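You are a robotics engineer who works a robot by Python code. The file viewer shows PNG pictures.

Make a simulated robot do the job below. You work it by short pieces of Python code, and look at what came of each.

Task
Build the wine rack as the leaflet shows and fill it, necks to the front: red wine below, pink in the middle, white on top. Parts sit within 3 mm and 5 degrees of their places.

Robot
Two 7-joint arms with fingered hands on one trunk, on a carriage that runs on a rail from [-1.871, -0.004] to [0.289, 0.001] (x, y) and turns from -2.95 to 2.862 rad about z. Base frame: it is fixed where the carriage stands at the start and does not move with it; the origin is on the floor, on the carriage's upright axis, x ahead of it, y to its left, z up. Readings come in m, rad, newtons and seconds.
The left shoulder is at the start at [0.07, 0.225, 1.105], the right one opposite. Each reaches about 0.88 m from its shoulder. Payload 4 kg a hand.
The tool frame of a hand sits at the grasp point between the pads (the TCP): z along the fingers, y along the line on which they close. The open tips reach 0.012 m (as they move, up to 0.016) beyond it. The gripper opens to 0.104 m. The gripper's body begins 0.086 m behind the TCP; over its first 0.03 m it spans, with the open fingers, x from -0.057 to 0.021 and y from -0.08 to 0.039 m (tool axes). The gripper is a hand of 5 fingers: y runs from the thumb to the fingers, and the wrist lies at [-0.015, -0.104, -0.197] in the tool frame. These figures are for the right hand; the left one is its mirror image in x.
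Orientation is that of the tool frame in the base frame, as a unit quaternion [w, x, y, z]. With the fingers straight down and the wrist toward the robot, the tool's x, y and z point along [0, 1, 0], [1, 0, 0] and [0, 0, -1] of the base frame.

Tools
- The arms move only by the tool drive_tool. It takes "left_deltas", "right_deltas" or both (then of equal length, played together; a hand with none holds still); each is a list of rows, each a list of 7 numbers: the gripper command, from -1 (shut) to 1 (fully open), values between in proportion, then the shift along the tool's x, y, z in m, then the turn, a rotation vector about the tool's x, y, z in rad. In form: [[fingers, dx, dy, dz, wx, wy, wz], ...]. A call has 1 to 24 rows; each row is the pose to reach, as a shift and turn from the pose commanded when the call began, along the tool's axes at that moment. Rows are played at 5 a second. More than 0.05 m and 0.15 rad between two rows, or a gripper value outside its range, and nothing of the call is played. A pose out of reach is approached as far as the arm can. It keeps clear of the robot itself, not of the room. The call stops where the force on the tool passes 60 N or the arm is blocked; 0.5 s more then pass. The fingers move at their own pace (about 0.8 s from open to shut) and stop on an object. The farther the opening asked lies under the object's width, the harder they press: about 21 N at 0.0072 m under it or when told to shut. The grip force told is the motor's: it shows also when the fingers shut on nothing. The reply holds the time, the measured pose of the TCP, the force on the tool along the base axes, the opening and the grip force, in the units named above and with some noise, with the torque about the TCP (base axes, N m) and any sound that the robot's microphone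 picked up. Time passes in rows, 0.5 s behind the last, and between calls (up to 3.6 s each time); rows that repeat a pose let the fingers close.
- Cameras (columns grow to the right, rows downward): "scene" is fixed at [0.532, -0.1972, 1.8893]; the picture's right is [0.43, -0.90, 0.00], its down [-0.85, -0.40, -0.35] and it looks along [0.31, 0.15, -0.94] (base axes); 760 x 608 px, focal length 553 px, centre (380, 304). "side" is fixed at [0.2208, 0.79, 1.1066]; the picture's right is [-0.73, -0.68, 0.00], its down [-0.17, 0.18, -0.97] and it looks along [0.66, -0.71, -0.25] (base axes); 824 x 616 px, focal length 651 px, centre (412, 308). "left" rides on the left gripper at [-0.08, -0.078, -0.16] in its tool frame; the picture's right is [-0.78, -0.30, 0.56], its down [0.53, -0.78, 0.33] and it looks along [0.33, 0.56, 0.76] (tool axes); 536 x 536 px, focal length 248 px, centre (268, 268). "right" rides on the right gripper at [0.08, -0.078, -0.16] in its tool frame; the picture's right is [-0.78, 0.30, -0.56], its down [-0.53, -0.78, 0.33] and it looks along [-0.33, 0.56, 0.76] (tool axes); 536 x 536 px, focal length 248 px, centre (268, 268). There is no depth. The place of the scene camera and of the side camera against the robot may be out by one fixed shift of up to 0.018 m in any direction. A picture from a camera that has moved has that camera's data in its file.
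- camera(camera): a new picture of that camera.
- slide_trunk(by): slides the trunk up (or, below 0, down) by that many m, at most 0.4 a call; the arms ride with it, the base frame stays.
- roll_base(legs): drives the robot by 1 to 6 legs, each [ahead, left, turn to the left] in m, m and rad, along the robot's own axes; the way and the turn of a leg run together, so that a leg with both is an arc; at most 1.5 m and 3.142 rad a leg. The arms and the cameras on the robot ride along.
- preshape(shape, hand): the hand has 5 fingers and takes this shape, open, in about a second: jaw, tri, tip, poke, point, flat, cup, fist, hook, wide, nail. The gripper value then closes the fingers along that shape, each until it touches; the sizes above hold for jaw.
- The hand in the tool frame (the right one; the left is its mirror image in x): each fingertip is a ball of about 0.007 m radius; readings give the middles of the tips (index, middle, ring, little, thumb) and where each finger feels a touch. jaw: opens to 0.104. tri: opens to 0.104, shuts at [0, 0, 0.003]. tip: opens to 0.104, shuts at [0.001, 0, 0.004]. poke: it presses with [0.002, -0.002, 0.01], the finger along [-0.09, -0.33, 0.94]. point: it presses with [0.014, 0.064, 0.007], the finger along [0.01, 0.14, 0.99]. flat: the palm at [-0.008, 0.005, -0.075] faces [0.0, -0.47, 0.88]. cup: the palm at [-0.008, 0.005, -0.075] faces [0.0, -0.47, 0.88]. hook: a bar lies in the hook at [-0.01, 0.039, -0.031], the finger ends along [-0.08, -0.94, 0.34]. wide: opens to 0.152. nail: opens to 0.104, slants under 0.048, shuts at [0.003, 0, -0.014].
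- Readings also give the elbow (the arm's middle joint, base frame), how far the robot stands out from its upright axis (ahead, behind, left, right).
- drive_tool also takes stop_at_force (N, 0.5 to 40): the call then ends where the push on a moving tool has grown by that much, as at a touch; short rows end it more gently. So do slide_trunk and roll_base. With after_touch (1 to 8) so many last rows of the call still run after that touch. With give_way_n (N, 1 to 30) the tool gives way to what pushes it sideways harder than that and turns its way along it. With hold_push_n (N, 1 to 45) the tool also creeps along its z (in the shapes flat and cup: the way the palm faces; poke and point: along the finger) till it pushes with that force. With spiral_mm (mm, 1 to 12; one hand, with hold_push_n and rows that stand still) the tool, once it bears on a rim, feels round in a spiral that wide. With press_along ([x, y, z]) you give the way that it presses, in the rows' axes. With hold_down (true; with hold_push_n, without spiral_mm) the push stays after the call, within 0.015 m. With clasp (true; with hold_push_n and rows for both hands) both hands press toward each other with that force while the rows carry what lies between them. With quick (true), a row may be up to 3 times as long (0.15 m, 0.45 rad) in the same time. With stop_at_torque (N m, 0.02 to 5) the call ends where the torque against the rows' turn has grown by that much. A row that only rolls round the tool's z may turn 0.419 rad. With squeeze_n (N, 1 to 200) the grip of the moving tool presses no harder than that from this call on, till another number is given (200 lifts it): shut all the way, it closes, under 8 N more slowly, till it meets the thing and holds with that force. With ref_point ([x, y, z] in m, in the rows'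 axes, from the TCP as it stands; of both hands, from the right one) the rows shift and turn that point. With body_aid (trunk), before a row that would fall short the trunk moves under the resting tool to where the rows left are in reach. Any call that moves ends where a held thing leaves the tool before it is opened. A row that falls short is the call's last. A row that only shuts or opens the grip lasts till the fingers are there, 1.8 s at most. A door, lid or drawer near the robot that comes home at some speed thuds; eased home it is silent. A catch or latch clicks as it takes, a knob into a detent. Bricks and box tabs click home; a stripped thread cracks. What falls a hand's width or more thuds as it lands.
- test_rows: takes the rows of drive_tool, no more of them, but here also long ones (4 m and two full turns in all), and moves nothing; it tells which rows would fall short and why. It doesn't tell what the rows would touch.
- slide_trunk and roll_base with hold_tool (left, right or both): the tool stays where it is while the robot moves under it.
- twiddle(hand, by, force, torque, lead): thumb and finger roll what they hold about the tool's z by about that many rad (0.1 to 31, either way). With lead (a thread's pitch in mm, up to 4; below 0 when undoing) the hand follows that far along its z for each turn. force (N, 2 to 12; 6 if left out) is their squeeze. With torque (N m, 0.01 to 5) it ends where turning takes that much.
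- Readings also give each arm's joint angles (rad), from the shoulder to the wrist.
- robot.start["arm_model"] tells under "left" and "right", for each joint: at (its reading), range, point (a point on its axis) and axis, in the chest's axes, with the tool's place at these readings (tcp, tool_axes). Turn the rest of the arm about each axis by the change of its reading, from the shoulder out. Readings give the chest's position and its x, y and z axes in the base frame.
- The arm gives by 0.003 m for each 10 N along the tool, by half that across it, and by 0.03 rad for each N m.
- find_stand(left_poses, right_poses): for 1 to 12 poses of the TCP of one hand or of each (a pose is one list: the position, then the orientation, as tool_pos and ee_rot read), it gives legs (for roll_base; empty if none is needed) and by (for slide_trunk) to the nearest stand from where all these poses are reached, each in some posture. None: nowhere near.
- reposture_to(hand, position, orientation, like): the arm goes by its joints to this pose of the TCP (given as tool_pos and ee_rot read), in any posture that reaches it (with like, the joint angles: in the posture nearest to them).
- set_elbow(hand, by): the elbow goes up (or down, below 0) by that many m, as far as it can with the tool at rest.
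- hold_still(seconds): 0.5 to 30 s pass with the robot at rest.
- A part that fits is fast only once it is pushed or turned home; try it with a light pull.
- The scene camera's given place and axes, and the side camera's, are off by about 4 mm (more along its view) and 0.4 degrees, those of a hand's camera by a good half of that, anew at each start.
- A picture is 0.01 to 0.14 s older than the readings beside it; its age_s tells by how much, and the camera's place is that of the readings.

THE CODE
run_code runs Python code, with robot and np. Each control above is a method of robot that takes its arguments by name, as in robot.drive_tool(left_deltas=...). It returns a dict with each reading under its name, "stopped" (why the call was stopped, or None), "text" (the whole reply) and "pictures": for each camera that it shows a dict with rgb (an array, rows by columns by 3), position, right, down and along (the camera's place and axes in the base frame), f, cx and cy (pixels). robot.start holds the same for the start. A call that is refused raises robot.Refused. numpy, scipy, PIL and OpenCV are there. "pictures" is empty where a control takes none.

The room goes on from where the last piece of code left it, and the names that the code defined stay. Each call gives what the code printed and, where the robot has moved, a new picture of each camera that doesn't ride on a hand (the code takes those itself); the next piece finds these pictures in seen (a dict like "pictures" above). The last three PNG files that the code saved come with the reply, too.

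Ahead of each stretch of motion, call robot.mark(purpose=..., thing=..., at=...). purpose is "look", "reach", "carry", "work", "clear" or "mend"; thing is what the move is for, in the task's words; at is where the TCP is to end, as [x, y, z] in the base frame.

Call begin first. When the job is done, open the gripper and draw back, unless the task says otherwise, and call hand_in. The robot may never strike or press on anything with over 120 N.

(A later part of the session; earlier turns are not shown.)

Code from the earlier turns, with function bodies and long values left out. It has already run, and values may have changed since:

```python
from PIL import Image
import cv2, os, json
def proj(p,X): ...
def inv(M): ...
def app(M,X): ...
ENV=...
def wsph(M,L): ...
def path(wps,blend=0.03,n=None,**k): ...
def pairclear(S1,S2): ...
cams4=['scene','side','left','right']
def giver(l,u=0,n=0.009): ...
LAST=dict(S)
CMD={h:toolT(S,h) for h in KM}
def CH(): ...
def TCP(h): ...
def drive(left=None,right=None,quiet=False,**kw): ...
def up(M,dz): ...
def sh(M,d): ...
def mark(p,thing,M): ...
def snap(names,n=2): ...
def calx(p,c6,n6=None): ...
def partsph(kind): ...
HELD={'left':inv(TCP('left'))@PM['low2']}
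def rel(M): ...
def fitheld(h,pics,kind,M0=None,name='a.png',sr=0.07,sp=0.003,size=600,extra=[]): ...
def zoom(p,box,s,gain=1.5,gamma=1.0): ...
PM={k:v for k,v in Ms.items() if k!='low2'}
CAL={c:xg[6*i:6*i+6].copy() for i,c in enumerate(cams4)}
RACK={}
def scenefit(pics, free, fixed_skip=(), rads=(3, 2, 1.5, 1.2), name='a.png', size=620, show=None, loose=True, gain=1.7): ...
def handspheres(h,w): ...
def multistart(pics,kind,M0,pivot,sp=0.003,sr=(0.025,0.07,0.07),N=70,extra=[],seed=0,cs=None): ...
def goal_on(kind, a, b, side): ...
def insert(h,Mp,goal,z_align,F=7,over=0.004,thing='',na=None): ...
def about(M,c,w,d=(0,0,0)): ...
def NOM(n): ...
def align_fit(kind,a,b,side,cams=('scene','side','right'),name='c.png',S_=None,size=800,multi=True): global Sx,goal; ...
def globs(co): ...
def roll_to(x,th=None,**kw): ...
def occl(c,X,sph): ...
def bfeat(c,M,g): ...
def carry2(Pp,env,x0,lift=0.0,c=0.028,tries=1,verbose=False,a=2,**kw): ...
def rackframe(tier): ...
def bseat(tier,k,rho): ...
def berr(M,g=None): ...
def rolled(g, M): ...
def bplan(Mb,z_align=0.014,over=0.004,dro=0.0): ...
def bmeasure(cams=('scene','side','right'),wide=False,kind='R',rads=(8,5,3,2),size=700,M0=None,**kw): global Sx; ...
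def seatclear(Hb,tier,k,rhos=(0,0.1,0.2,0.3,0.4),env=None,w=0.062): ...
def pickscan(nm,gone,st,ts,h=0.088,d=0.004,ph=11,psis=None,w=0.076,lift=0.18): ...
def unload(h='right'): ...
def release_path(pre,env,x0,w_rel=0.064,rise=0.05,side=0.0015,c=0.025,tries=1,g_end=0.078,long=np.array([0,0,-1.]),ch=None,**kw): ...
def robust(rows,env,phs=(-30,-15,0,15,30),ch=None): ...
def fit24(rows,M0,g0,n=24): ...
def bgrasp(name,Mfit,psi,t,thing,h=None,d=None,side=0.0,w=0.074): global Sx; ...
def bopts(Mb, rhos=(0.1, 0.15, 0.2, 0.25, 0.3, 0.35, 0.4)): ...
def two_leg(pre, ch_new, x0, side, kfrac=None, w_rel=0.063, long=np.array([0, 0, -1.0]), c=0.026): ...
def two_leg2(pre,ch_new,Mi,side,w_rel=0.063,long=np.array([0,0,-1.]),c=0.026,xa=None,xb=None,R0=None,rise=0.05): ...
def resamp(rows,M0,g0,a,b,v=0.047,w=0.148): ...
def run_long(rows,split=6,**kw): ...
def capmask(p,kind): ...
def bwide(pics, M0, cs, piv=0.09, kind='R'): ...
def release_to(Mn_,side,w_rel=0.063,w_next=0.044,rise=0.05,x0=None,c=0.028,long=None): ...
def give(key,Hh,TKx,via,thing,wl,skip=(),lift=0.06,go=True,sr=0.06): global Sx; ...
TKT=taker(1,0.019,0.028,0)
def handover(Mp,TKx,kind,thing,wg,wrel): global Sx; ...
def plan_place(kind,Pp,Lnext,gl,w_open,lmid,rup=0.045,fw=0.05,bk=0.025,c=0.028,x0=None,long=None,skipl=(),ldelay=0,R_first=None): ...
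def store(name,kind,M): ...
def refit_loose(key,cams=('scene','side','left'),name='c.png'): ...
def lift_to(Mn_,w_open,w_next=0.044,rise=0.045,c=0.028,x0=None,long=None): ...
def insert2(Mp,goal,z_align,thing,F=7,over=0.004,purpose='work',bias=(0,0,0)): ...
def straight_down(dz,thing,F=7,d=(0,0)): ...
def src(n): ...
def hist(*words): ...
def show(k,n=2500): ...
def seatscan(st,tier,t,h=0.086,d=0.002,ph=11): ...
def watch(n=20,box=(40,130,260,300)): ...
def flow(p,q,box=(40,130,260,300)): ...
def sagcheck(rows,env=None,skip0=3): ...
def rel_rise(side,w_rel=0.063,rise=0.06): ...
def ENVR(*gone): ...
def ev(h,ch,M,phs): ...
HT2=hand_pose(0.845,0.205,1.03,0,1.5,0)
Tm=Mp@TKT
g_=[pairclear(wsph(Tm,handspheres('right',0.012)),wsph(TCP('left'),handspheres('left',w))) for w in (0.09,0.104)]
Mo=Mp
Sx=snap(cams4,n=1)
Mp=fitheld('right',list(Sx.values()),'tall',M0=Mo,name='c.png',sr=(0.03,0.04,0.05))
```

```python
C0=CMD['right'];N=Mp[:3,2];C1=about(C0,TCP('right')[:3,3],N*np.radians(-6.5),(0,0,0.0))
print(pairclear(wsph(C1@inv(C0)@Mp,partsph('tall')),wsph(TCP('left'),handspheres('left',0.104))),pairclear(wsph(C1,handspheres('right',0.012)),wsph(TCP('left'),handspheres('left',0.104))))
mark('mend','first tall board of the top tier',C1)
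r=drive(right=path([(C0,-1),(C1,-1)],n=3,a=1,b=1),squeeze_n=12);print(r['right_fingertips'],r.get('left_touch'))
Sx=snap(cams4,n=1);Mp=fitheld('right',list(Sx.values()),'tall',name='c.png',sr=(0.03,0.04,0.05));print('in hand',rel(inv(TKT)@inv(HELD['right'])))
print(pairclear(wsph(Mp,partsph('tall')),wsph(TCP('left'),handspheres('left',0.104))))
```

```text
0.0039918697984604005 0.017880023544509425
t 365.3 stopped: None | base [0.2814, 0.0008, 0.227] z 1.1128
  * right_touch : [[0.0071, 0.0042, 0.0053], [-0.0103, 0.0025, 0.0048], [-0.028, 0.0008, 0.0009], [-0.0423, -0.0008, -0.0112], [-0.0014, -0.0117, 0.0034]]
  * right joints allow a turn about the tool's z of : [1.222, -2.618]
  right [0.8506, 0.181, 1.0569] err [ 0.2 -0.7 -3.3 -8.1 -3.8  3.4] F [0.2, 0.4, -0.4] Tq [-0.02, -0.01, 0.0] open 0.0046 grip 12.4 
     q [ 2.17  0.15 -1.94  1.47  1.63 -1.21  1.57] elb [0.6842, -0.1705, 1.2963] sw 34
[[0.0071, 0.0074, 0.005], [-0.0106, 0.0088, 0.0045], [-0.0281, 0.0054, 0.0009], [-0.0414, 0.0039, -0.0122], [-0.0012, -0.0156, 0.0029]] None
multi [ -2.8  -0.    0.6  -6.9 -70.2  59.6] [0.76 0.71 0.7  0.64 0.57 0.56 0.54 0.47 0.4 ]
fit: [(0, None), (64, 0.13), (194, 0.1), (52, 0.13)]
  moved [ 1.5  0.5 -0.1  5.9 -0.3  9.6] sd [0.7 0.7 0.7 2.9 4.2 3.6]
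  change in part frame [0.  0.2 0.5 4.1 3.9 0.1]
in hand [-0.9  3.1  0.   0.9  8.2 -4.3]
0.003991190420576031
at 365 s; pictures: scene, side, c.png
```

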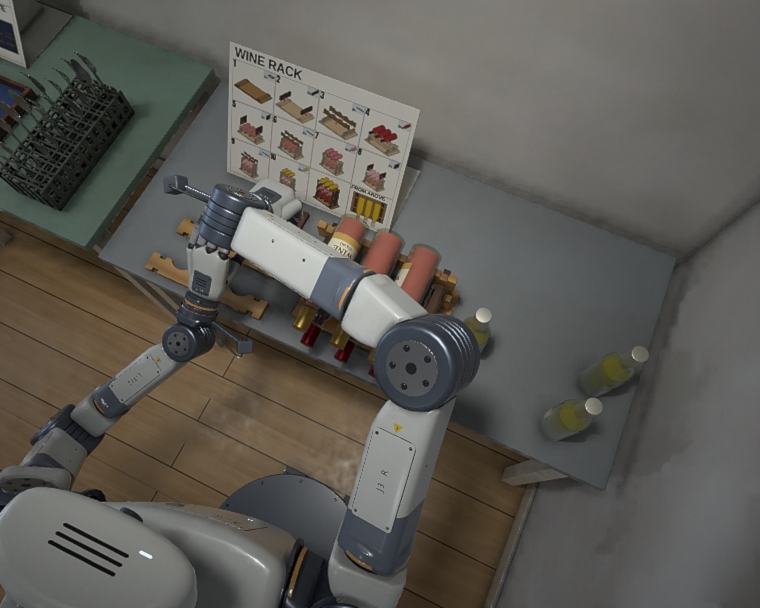

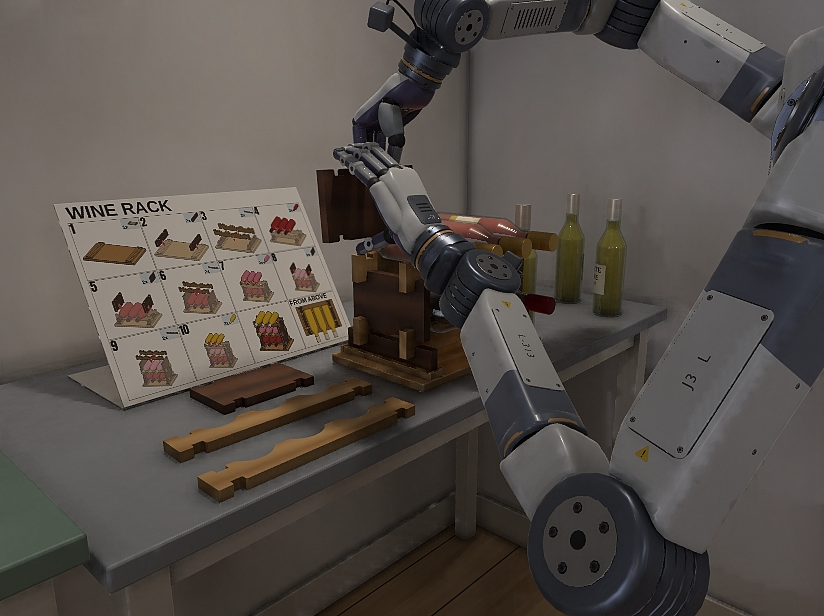

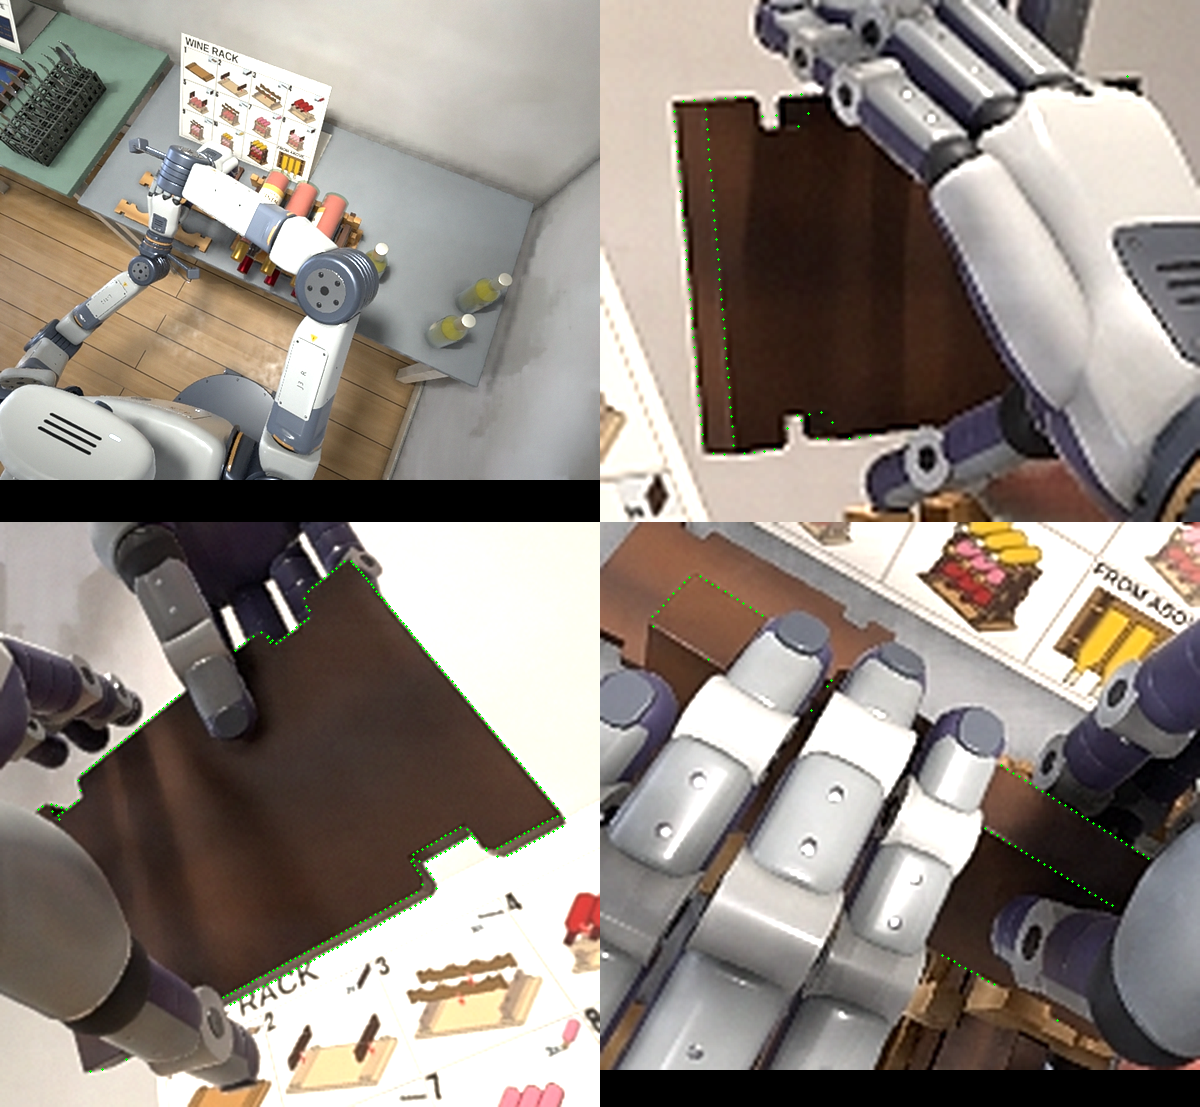

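```python
goal=goal_on('tall','r1F','r1B',-1);print(goal[:3,3],rel(inv(NOM('t1R'))@goal));Pp=up(goal,0.03)@inv(HELD['right'])
GVTB=giver(-0.022,-0.002,0.006);Gt=PM['tB_1']@GVTB;Ln=up(Gt,0.045)
rl,rr,o=plan_place('tall',Pp,Ln,1.0,0.104,[0.84,0.33,0.96],fw=0.06,bk=0.03,rup=0.06,x0=[0,0,0.04,0,0,0.05,0,0,0,0,0],c=0.03)
print(np.round([m[:3,3] for m,g in rr],3));print([np.round(a[2],2).tolist() for a in o[0]])
```

```text
[ 0.8934 -0.123   0.9679] [-0.6  0.7  0.2  0.  -0.5  0. ]
opt cost 0.857 minclear 0.019 [ 0.006  0.067  0.083  0.008 -0.039  0.013 -0.018  0.019 -0.015  0.015  0.002]
left n 17 err 0.0000 lim 0.29 | hand 0.027 leaflet s10 r15 | arm 0.183 r1F s9 r15 | q [ 1.18  0.42 -1.11  1.04  0.9  -1.02  0.36] elb [0.56 0.42 1.  ]
right n 17 err 0.0000 lim 0.39 | hand 0.010 P2 s69 r16 | arm 0.121 W3 s4 r16 | q [ 1.74  0.81 -1.53  1.17  2.22 -1.54 -0.95] elb [ 0.69 -0.38  1.16]
pair [0.02, 0.051, 0.044, 0.03, 0.047, 0.091, 0.14, 0.192, 0.218, 0.23, 0.247, 0.272, 0.297, 0.3, 0.297, 0.295, 0.294]
test: ['every row is in reach']
part-left [0.02  0.051 0.044 0.03  0.047 0.091 0.14  0.192 0.218 0.23  0.247 0.272 0.303 0.333 0.336 0.336 0.337]
env r [31, 22, 27, 36, 44, 48, 50, 49, 47, 44, 37, 34, 34, 35, 18, 11, 9]
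env l [78, 90, 93, 100, 110, 123, 136, 147, 137, 126, 111, 96, 83, 60, 35, 26, 26] True 17
[[ 0.861  0.176  1.059]
 [ 0.88   0.164  1.06 ]
 [ 0.89   0.149  1.079]
 [ 0.894  0.131  1.093]
 [ 0.897  0.11   1.102]
 [ 0.9    0.085  1.106]
 [ 0.903  0.059  1.108]
 [ 0.905  0.032  1.107]
 [ 0.907  0.005  1.105]
 [ 0.909 -0.023  1.101]
 [ 0.91  -0.05   1.097]
 [ 0.912 -0.076  1.092]
 [ 0.913 -0.099  1.089]
 [ 0.913 -0.118  1.078]
 [ 0.913 -0.12   1.052]
 [ 0.913 -0.12   1.035]
 [ 0.913 -0.12   1.026]]
[[0.37, 0.41, 0.83], [0.36, 0.41, 0.83], [0.36, 0.42, 0.83], [0.36, 0.43, 0.84], [0.36, 0.46, 0.86], [0.37, 0.48, 0.89], [0.37, 0.5, 0.92], [0.38, 0.52, 0.94], [0.39, 0.53, 0.96], [0.41, 0.53, 0.97], [0.44, 0.52, 0.98], [0.48, 0.5, 0.99], [0.51, 0.48, 1.0], [0.55, 0.45, 1.01], [0.56, 0.43, 1.0], [0.56, 0.42, 1.0], [0.56, 0.42, 1.0]]
at 367 s; pictures: scene, side
```

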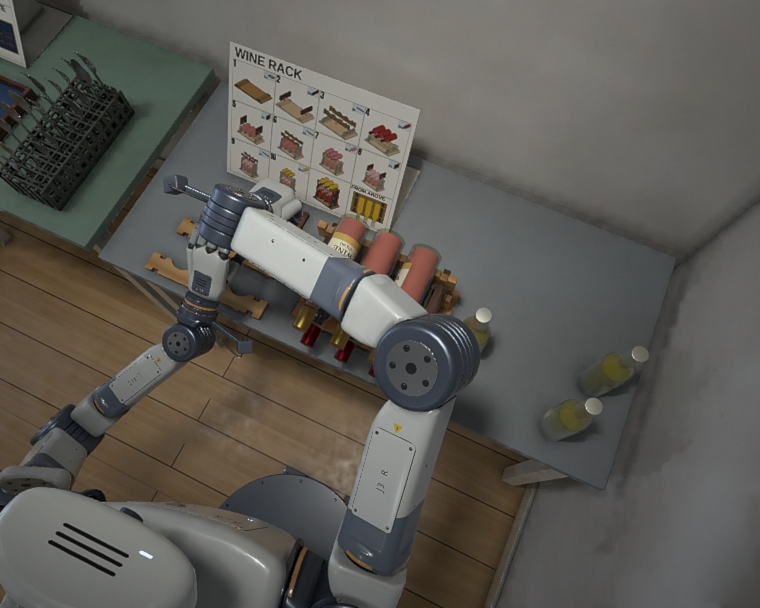

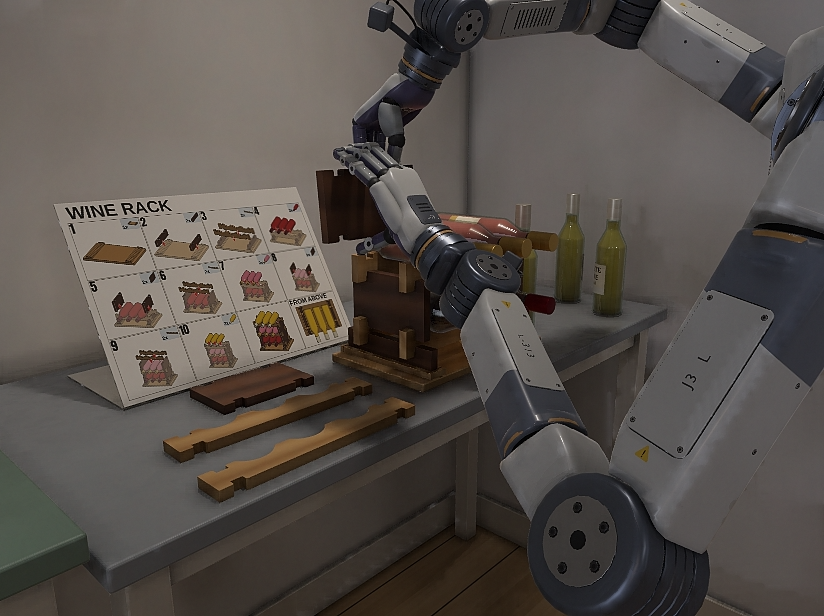

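```python
mark('carry','first tall board of the top tier',goal@inv(HELD['right']))
r=drive(left=rl,right=rr)
Sx=snap(('scene','side','right'),n=1)
Mp,g2,Ms,cs=align_fit('tall','r1F','r1B',-1,S_=Sx)
```

```text
t 371.4 stopped: None | base [0.2813, 0.0008, 0.227] z 1.1133
  * right_touch : [[0.0067, 0.0027, 0.005], [-0.01, 0.0023, 0.0043], [-0.0272, 0.0002, 0.0004], [-0.0411, -0.0001, -0.012], [-0.0016, -0.0123, 0.0034]]
  * left joints allow a turn about the tool's z of : [0.873, -1.396]
  * right joints allow a turn about the tool's z of : [3.665, -0.698]
  left [0.9801, 0.3279, 0.8166] err [-0.2 -1.4  0.5 11.3  5.7 -0. ] F [0.2, -0.1, 0.1] Tq [0.01, 0.0, 0.0] open 0.0971 grip 0.2 
     q [ 1.16  0.4  -1.04  1.04  0.85 -1.06  0.34] elb [0.565, 0.4156, 0.9927] sw -28
  right [0.914, -0.1213, 1.0255] err [ 0.6 -1.3 -0.4 -7.8 -3.4  4.3] F [-0.2, -0.5, -2.5] Tq [0.0, -0.01, 0.01] open 0.0053 grip 12.2 
     q [ 1.74  0.81 -1.52  1.17  2.21 -1.55 -0.96] elb [0.6901, -0.3752, 1.1548] sw -5
multi [  0.5  -0.9  -1.1  -5.7 -10.8  -4. ] [0.82 0.82 0.82 0.82 0.82 0.82 0.82 0.82 0.76]
fit: [(523, 0.16), (705, 0.17), (621, 0.18)]
  obj 0 tall moved [-0.1  0.1 -0.1 -0.1  0.5 -0.3] sd [0.2 0.2 0.4 2.1 4.1 2.3]
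  pic shifts [[-0.2, -0.3, 0.0, 0.1, -0.0, -0.0], [-0.4, -0.1, 0.3, -0.2, 0.0, 0.1], [-0.5, 0.6, -0.5, 0.9, 1.4, 0.8]]
  in-hand change [ 0.7 -1.4  0.9 -0.3 -0.3  0.6]  part vs goal [ 1.5 28.2  2.5 -0.8 -0.   0.8]
fit: [(524, 0.16), (706, 0.17), (632, 0.17)]
  obj 0 tall moved [ 0.   0.  -0.  -0.   0.2 -0.1] sd [0.3 0.2 0.4 2.1 4.1 2.3]
  obj 1 rail moved [ 0.   0.4  0.2 -3.1 -4.6  0.5] sd [ 0.4  0.3  0.9  7.2 10.1  2.8]
  obj 2 rail moved [-0.1  1.2  0.3 -8.7  2.4 -3. ] sd [ 0.5  0.4  0.8  6.5 12.4  3.6]
  pic shifts [[-0.2, -0.3, 0.2, 0.1, -0.0, 0.0], [-0.4, -0.1, 0.3, -0.2, 0.0, 0.1], [-0.5, 0.6, -0.5, 0.9, 1.5, 0.6]]
  r1F vs stored [-0.4  0.2 -0.   0.3  0.   0.2]
  r1B vs stored [-1.2  0.3  0.  -0.1 -0.2  0.5]
  goal moved [-0.2  1.  -0.9  0.   0.5  0. ]  part vs new goal [ 1.6 27.2  3.4 -0.8 -0.5  0.8]
  notch offset at r1F [ 2.2 -3.6 26.5]
  notch offset at r1B [ 2.2 -4.4 27.9]
at 371 s; pictures: scene, side, c.png
```

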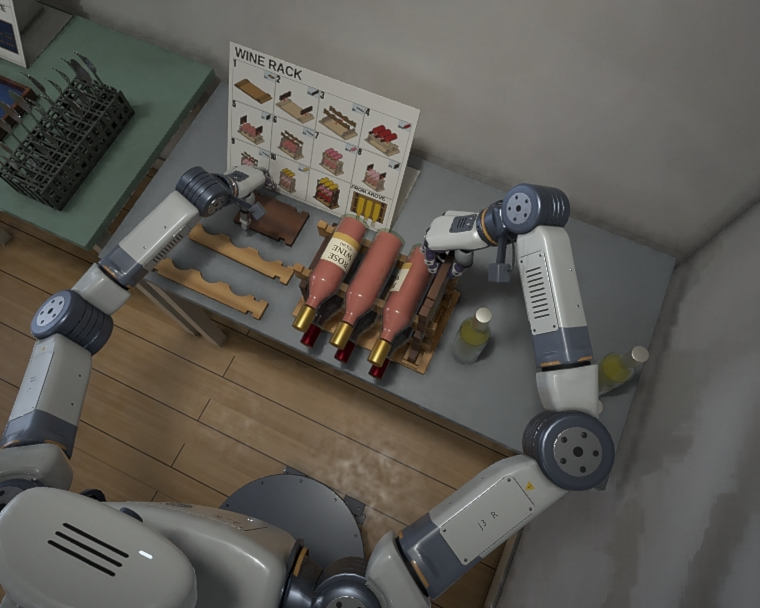

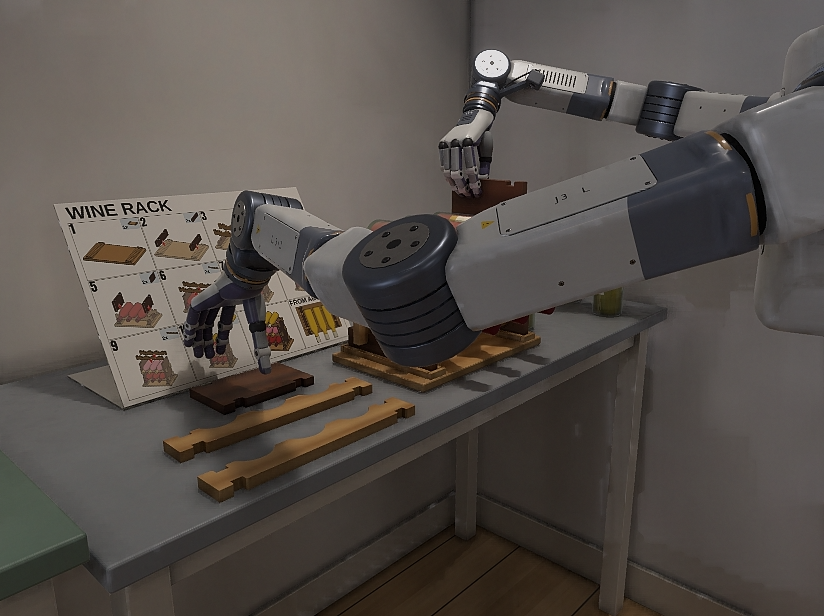

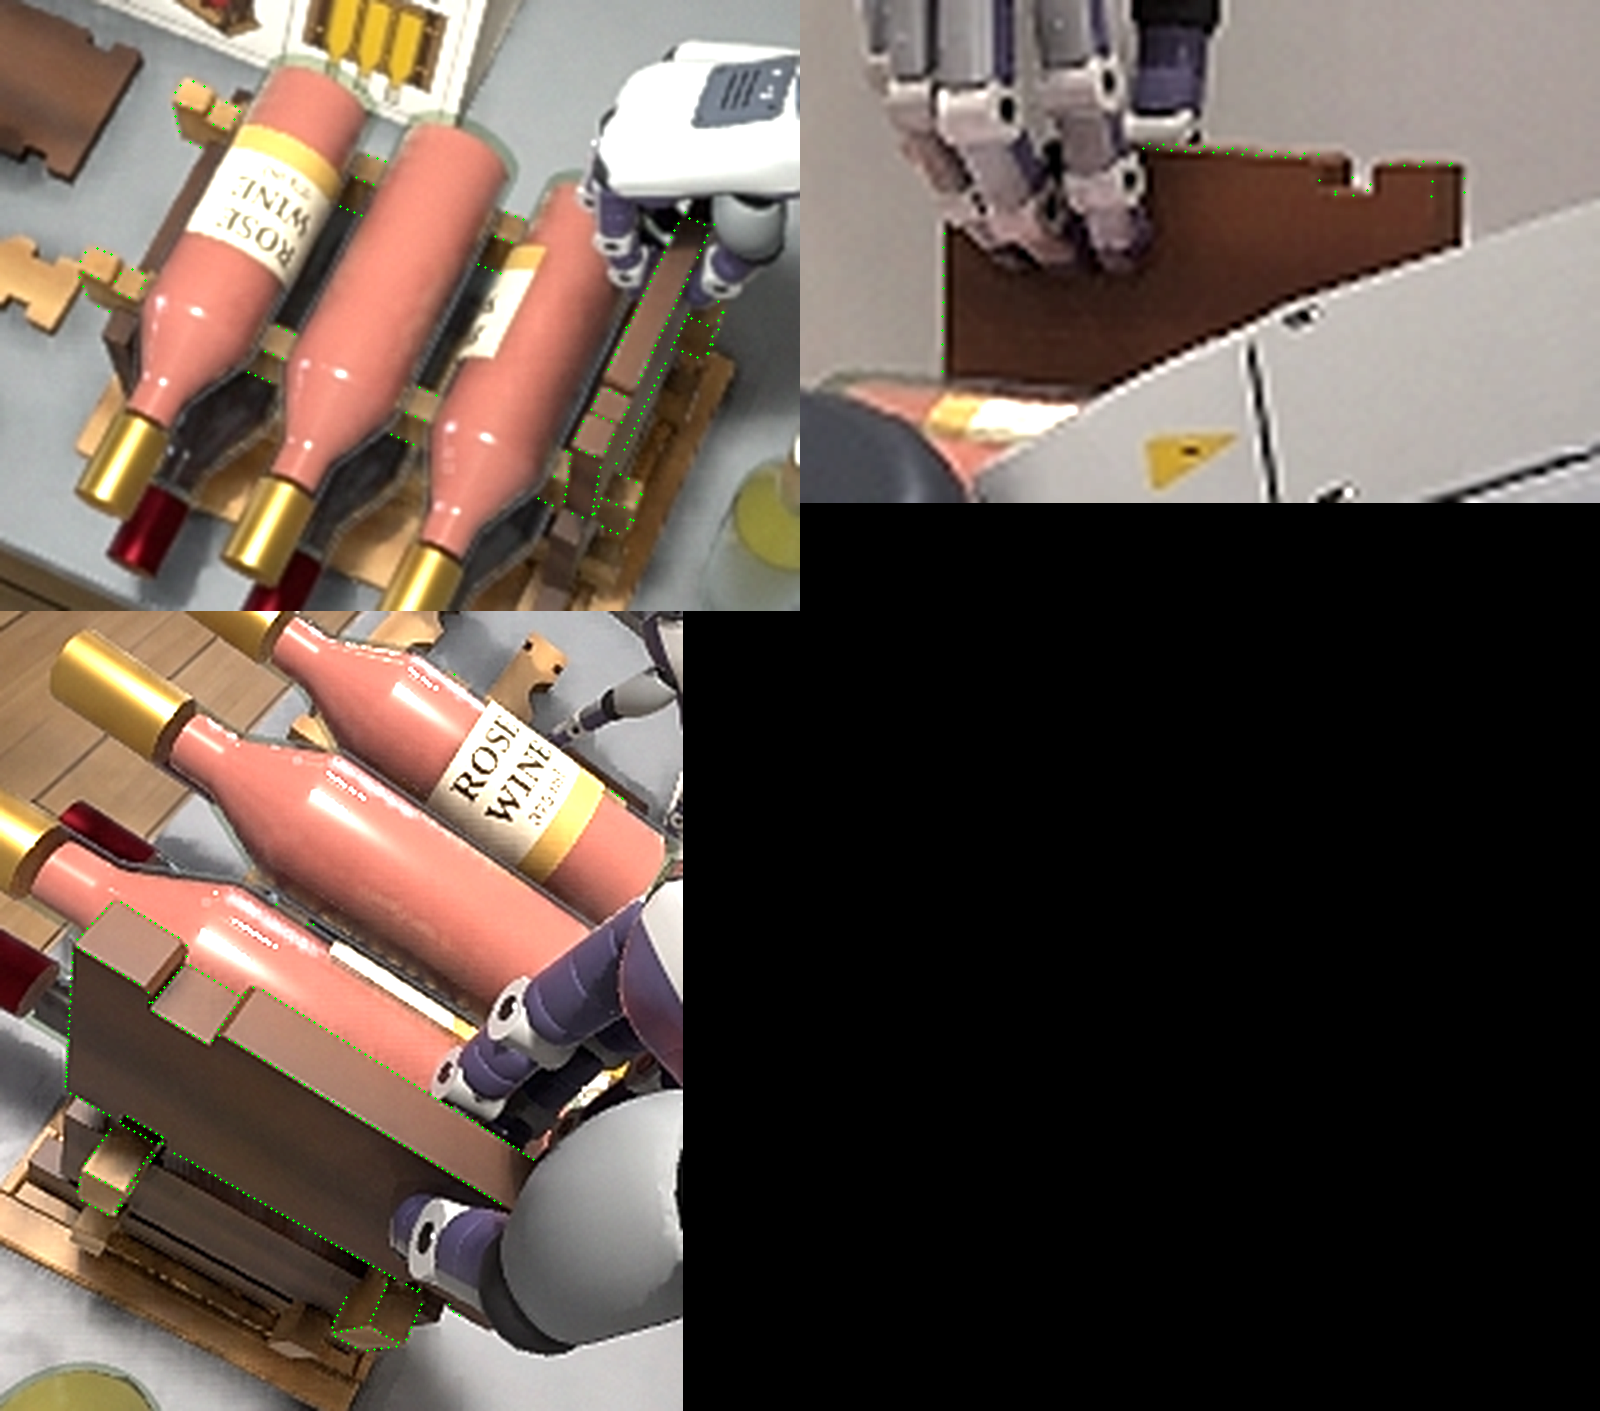

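```python
goal=sh(g2,np.array([0,-0.0002,0]))
r=insert('right',Mp,goal,0.021,F=7,over=0.004,thing='first tall board of the top tier',na=2)
Sx=snap(('scene','side','right'),n=1);pics=[Sx[k] for k in ('scene','side','right')]
M1=multistart(pics,'tall',TCP('right')@HELD['right'],TCP('right')[:3,3],0.003,(0.04,0.04,0.04),N=50);HELD['right']=inv(TCP('right'))@M1
Mp,g2,Ms,cs=align_fit('tall','r1F','r1B',-1,multi=False,S_=Sx)
```

```text
t 373.6 stopped: None | base [0.2814, 0.0008, 0.227] z 1.1121
  * right_touch : [[0.0068, 0.0027, 0.0033], [-0.0103, 0.0005, 0.0027], [-0.0264, 0.0003, 0.0004], [-0.0415, -0.0012, -0.012], [0.0, -0.0116, 0.0027]]
  * right joints allow a turn about the tool's z of : [3.665, -0.698]
  right [0.9133, -0.1183, 0.9958] err [  1.2  -1.3   1.3  -7.1 -10.4   2.5] F [0.1, -0.5, 4.5] Tq [-0.01, -0.01, -0.02] open 0.0055 grip 12.0 
     q [ 1.7   0.82 -1.56  1.19  2.24 -1.49 -1.  ] elb [0.6895, -0.3783, 1.1452] sw -2
went down 29.7 of 27.4
multi [ -1.   -1.    0.7 -35.8  -4.9  -0.3] [0.91 0.9  0.9  0.89 0.89 0.89 0.82 0.72 0.39]
fit: [(524, 0.16), (694, 0.19), (586, 0.2)]
  obj 0 tall moved [ 0.8  0.6  0.8  5.5 -8.5 -5.3] sd [0.3 0.2 0.5 2.3 4.8 2.6]
  obj 1 rail moved [ 0.   0.4  0.2 -1.7 -5.2  0.4] sd [0.4 0.3 0.9 6.8 9.2 2.8]
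  obj 2 rail moved [ -0.1   1.1   0.2 -10.6  -3.1  -5.8] sd [ 0.5  0.4  0.9  8.1 11.5  3.8]
  pic shifts [[-0.2, -0.5, 0.4, 0.1, -0.0, -0.0], [-0.2, -0.1, 0.3, -0.1, -0.0, 0.0], [0.6, 1.0, -0.7, 0.7, -0.6, -0.2]]
  r1F vs stored [-0.4  0.2 -0.   0.3  0.   0.1]
  r1B vs stored [-1.1  0.2  0.1  0.2 -0.3  0.6]
  goal moved [-0.2 -0.  -0.1  0.  -0.   0. ]  part vs new goal [ 0.9 -0.9  1.5 -1.7 -0.4  1.1]
  notch offset at r1F [ 1.6 -2.4 -1.8]
  notch offset at r1B [ 1.9 -3.1 -0.1]
at 374 s; pictures: scene, side, c.png
```

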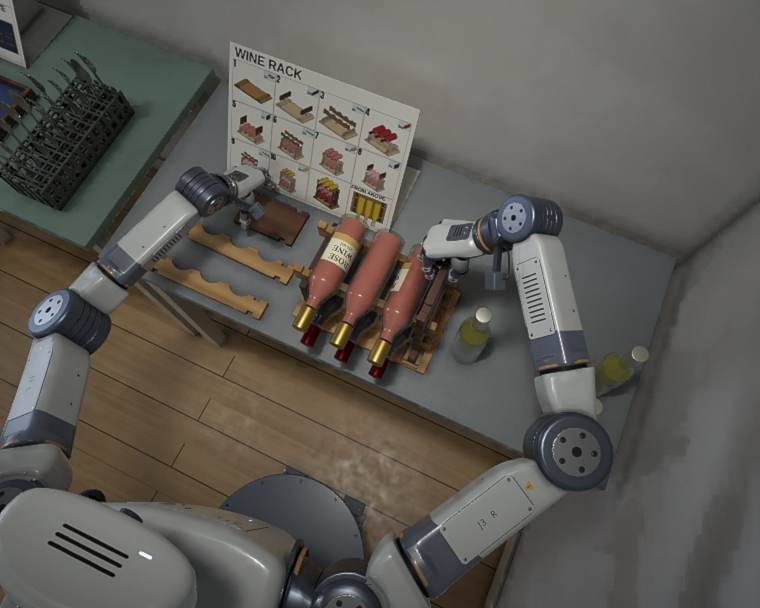

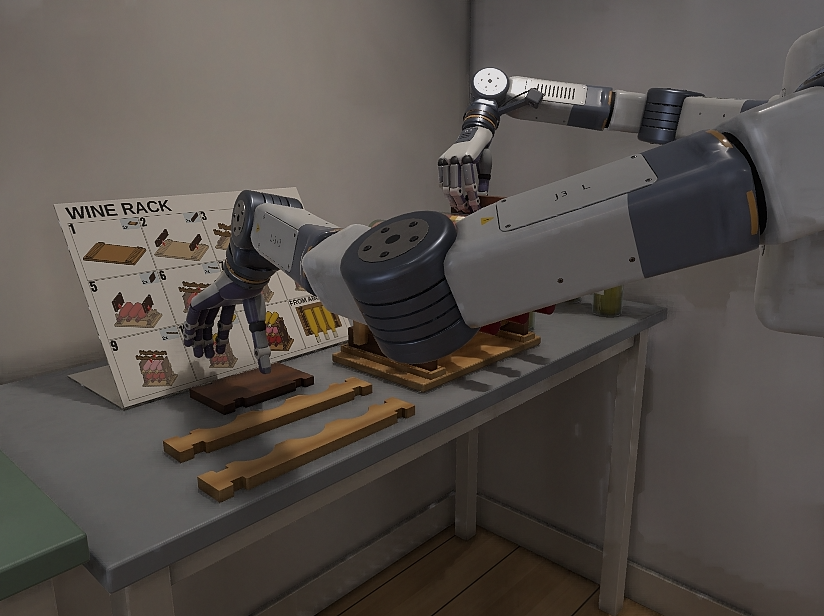

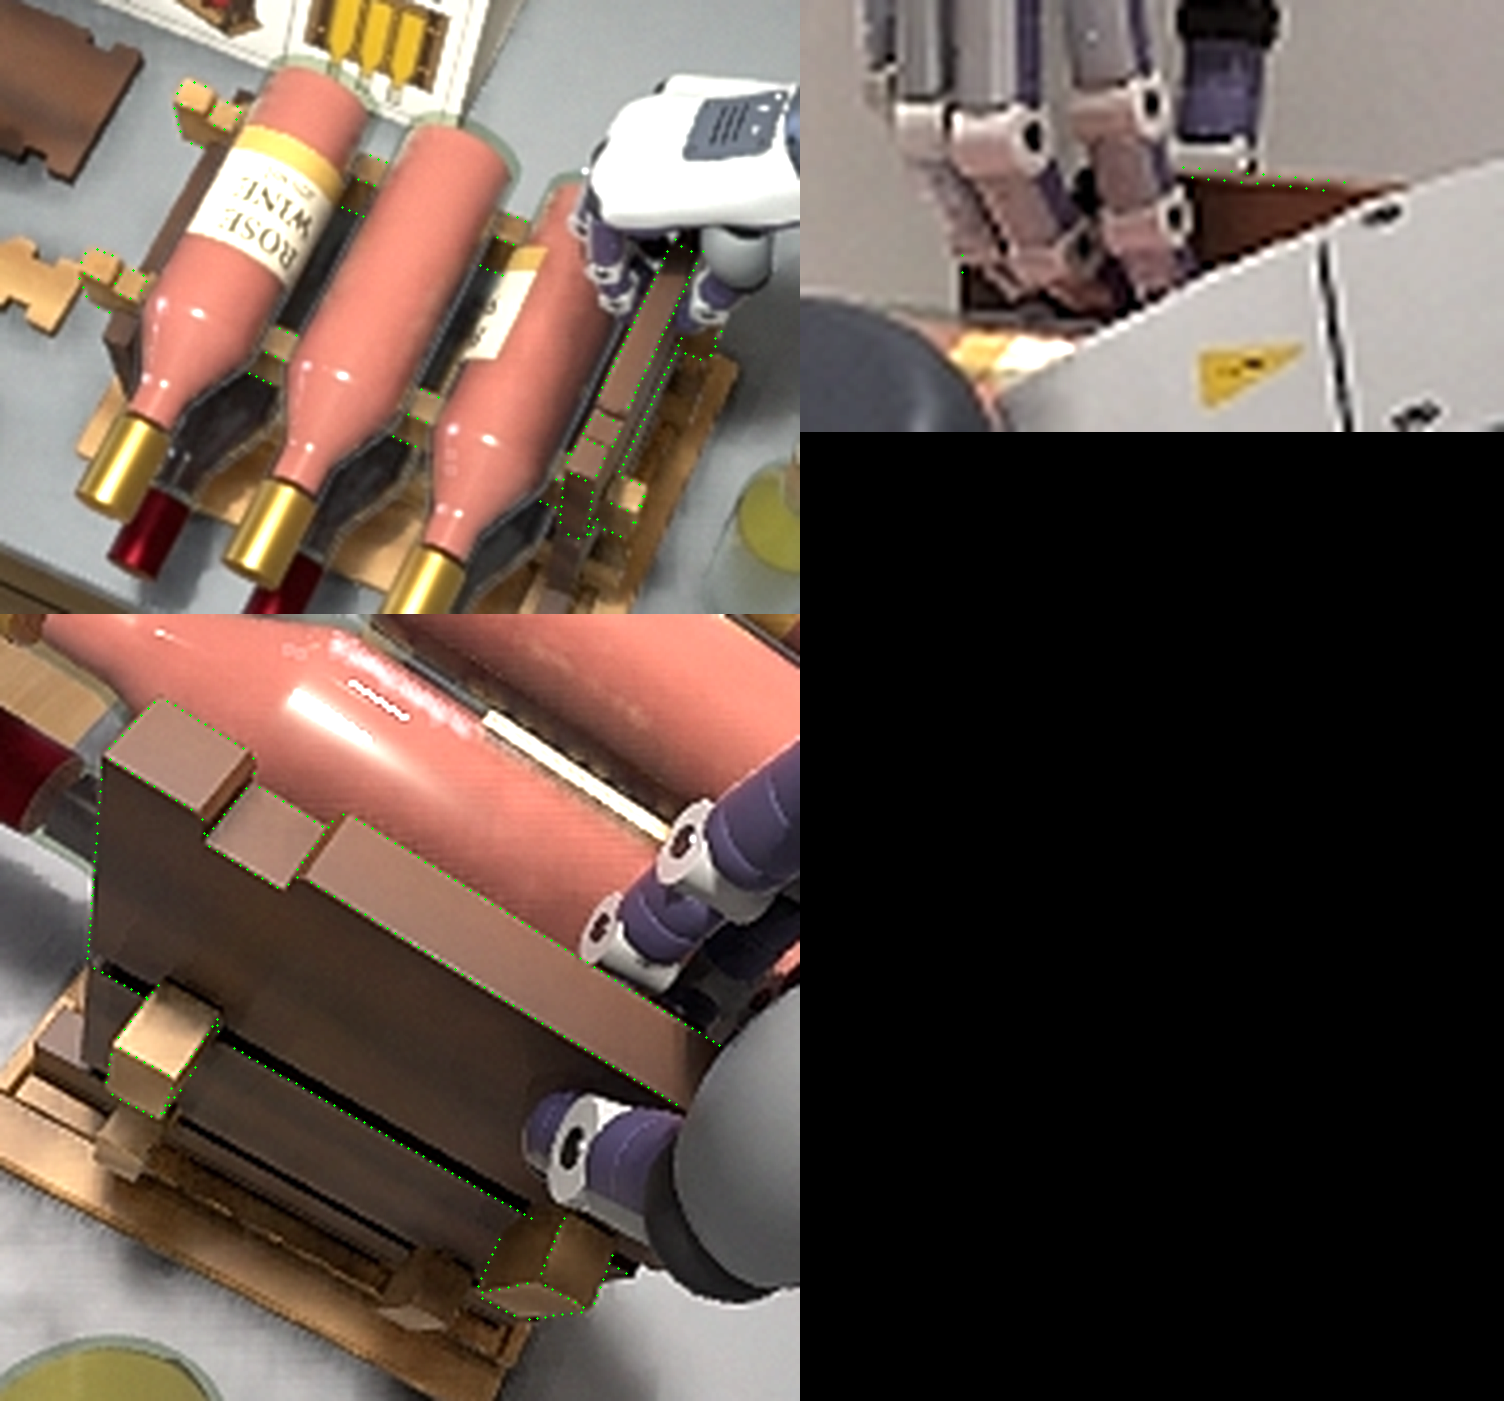

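```python
Ms,cs=scenefit(pics,[('tall',goal,0.0015,0.012)]+[(RACK[n][0],RACK[n][1],0.001,0.02) for n in('r1F','r1B')],fixed_skip=('r1F','r1B'),rads=(2,1.5,1.2),name='d.png',size=700);print(rel(inv(goal)@Ms[0]))
store('t1R','tall',Ms[0])
def grip_ok(h,n=2):
    t=LAST.get(h+'_touch');return bool(t) and t[4] is not None and sum(x is not None for x in t[:4])>=n and LAST[h+'_grip_force']>9
Mn=refit_loose('tB_1',cams=('scene','side','left'))
Sl=snap(['left'])['left'];cl=calx(Sl,CAL['left'])
im=zoom(Sl,(0,0,536,536),2).copy();Ml,hs=ENV['leaflet'][1:]
for s in np.linspace(-1,1,80):
    u=proj(cl,app(Ml,[s*hs[0],-hs[1],0]))[0]*2;cv2.circle(im,(int(u[0]),int(u[1])),2,(0,255,0),-1)
Image.fromarray(im).save('e.png')
```

```text
fit: [(531, 0.16), (697, 0.19), (619, 0.17)]
  obj 0 tall moved [ 0.   0.4 -1.2  3.4 -1.1  1.6] sd [0.3 0.2 0.4 2.1 4.3 2.4]
  obj 1 rail moved [ 0.   0.4  0.2 -2.1 -5.7  0.3] sd [0.4 0.3 0.9 6.7 9.  2.8]
  obj 2 rail moved [ -0.    1.1   0.2 -10.4  -2.6  -5. ] sd [ 0.5  0.4  0.9  8.1 11.6  3.8]
  pic shifts [[-0.2, -0.4, 0.3, 0.1, -0.0, 0.0], [-0.2, -0.1, 0.3, -0.1, -0.0, 0.1], [0.6, 1.0, -0.3, 0.5, -0.5, -0.5]]
[ 0.  -1.2 -0.4  0.2  0.1  0.1]
fit: [(564, 0.15), (736, 0.19), (493, 0.18)]
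  obj 0 tall moved [ 0.1 -0.7 -0.  -0.9 -1.6 -0.6] sd [0.1 0.1 0.2 2.7 3.5 1.8]
  pic shifts [[-0.1, -0.3, 0.0, 0.0, 0.0, -0.1], [-0.2, -0.2, 0.2, -0.1, -0.1, -0.0], [-0.1, 0.4, 1.9, -4.8, 1.7, 1.2]]
tB_1 moved [ 0.7  0.1 -0.   0.1 -0.1 -0. ]
at 378 s; pictures: d.png, c.png, e.png
```

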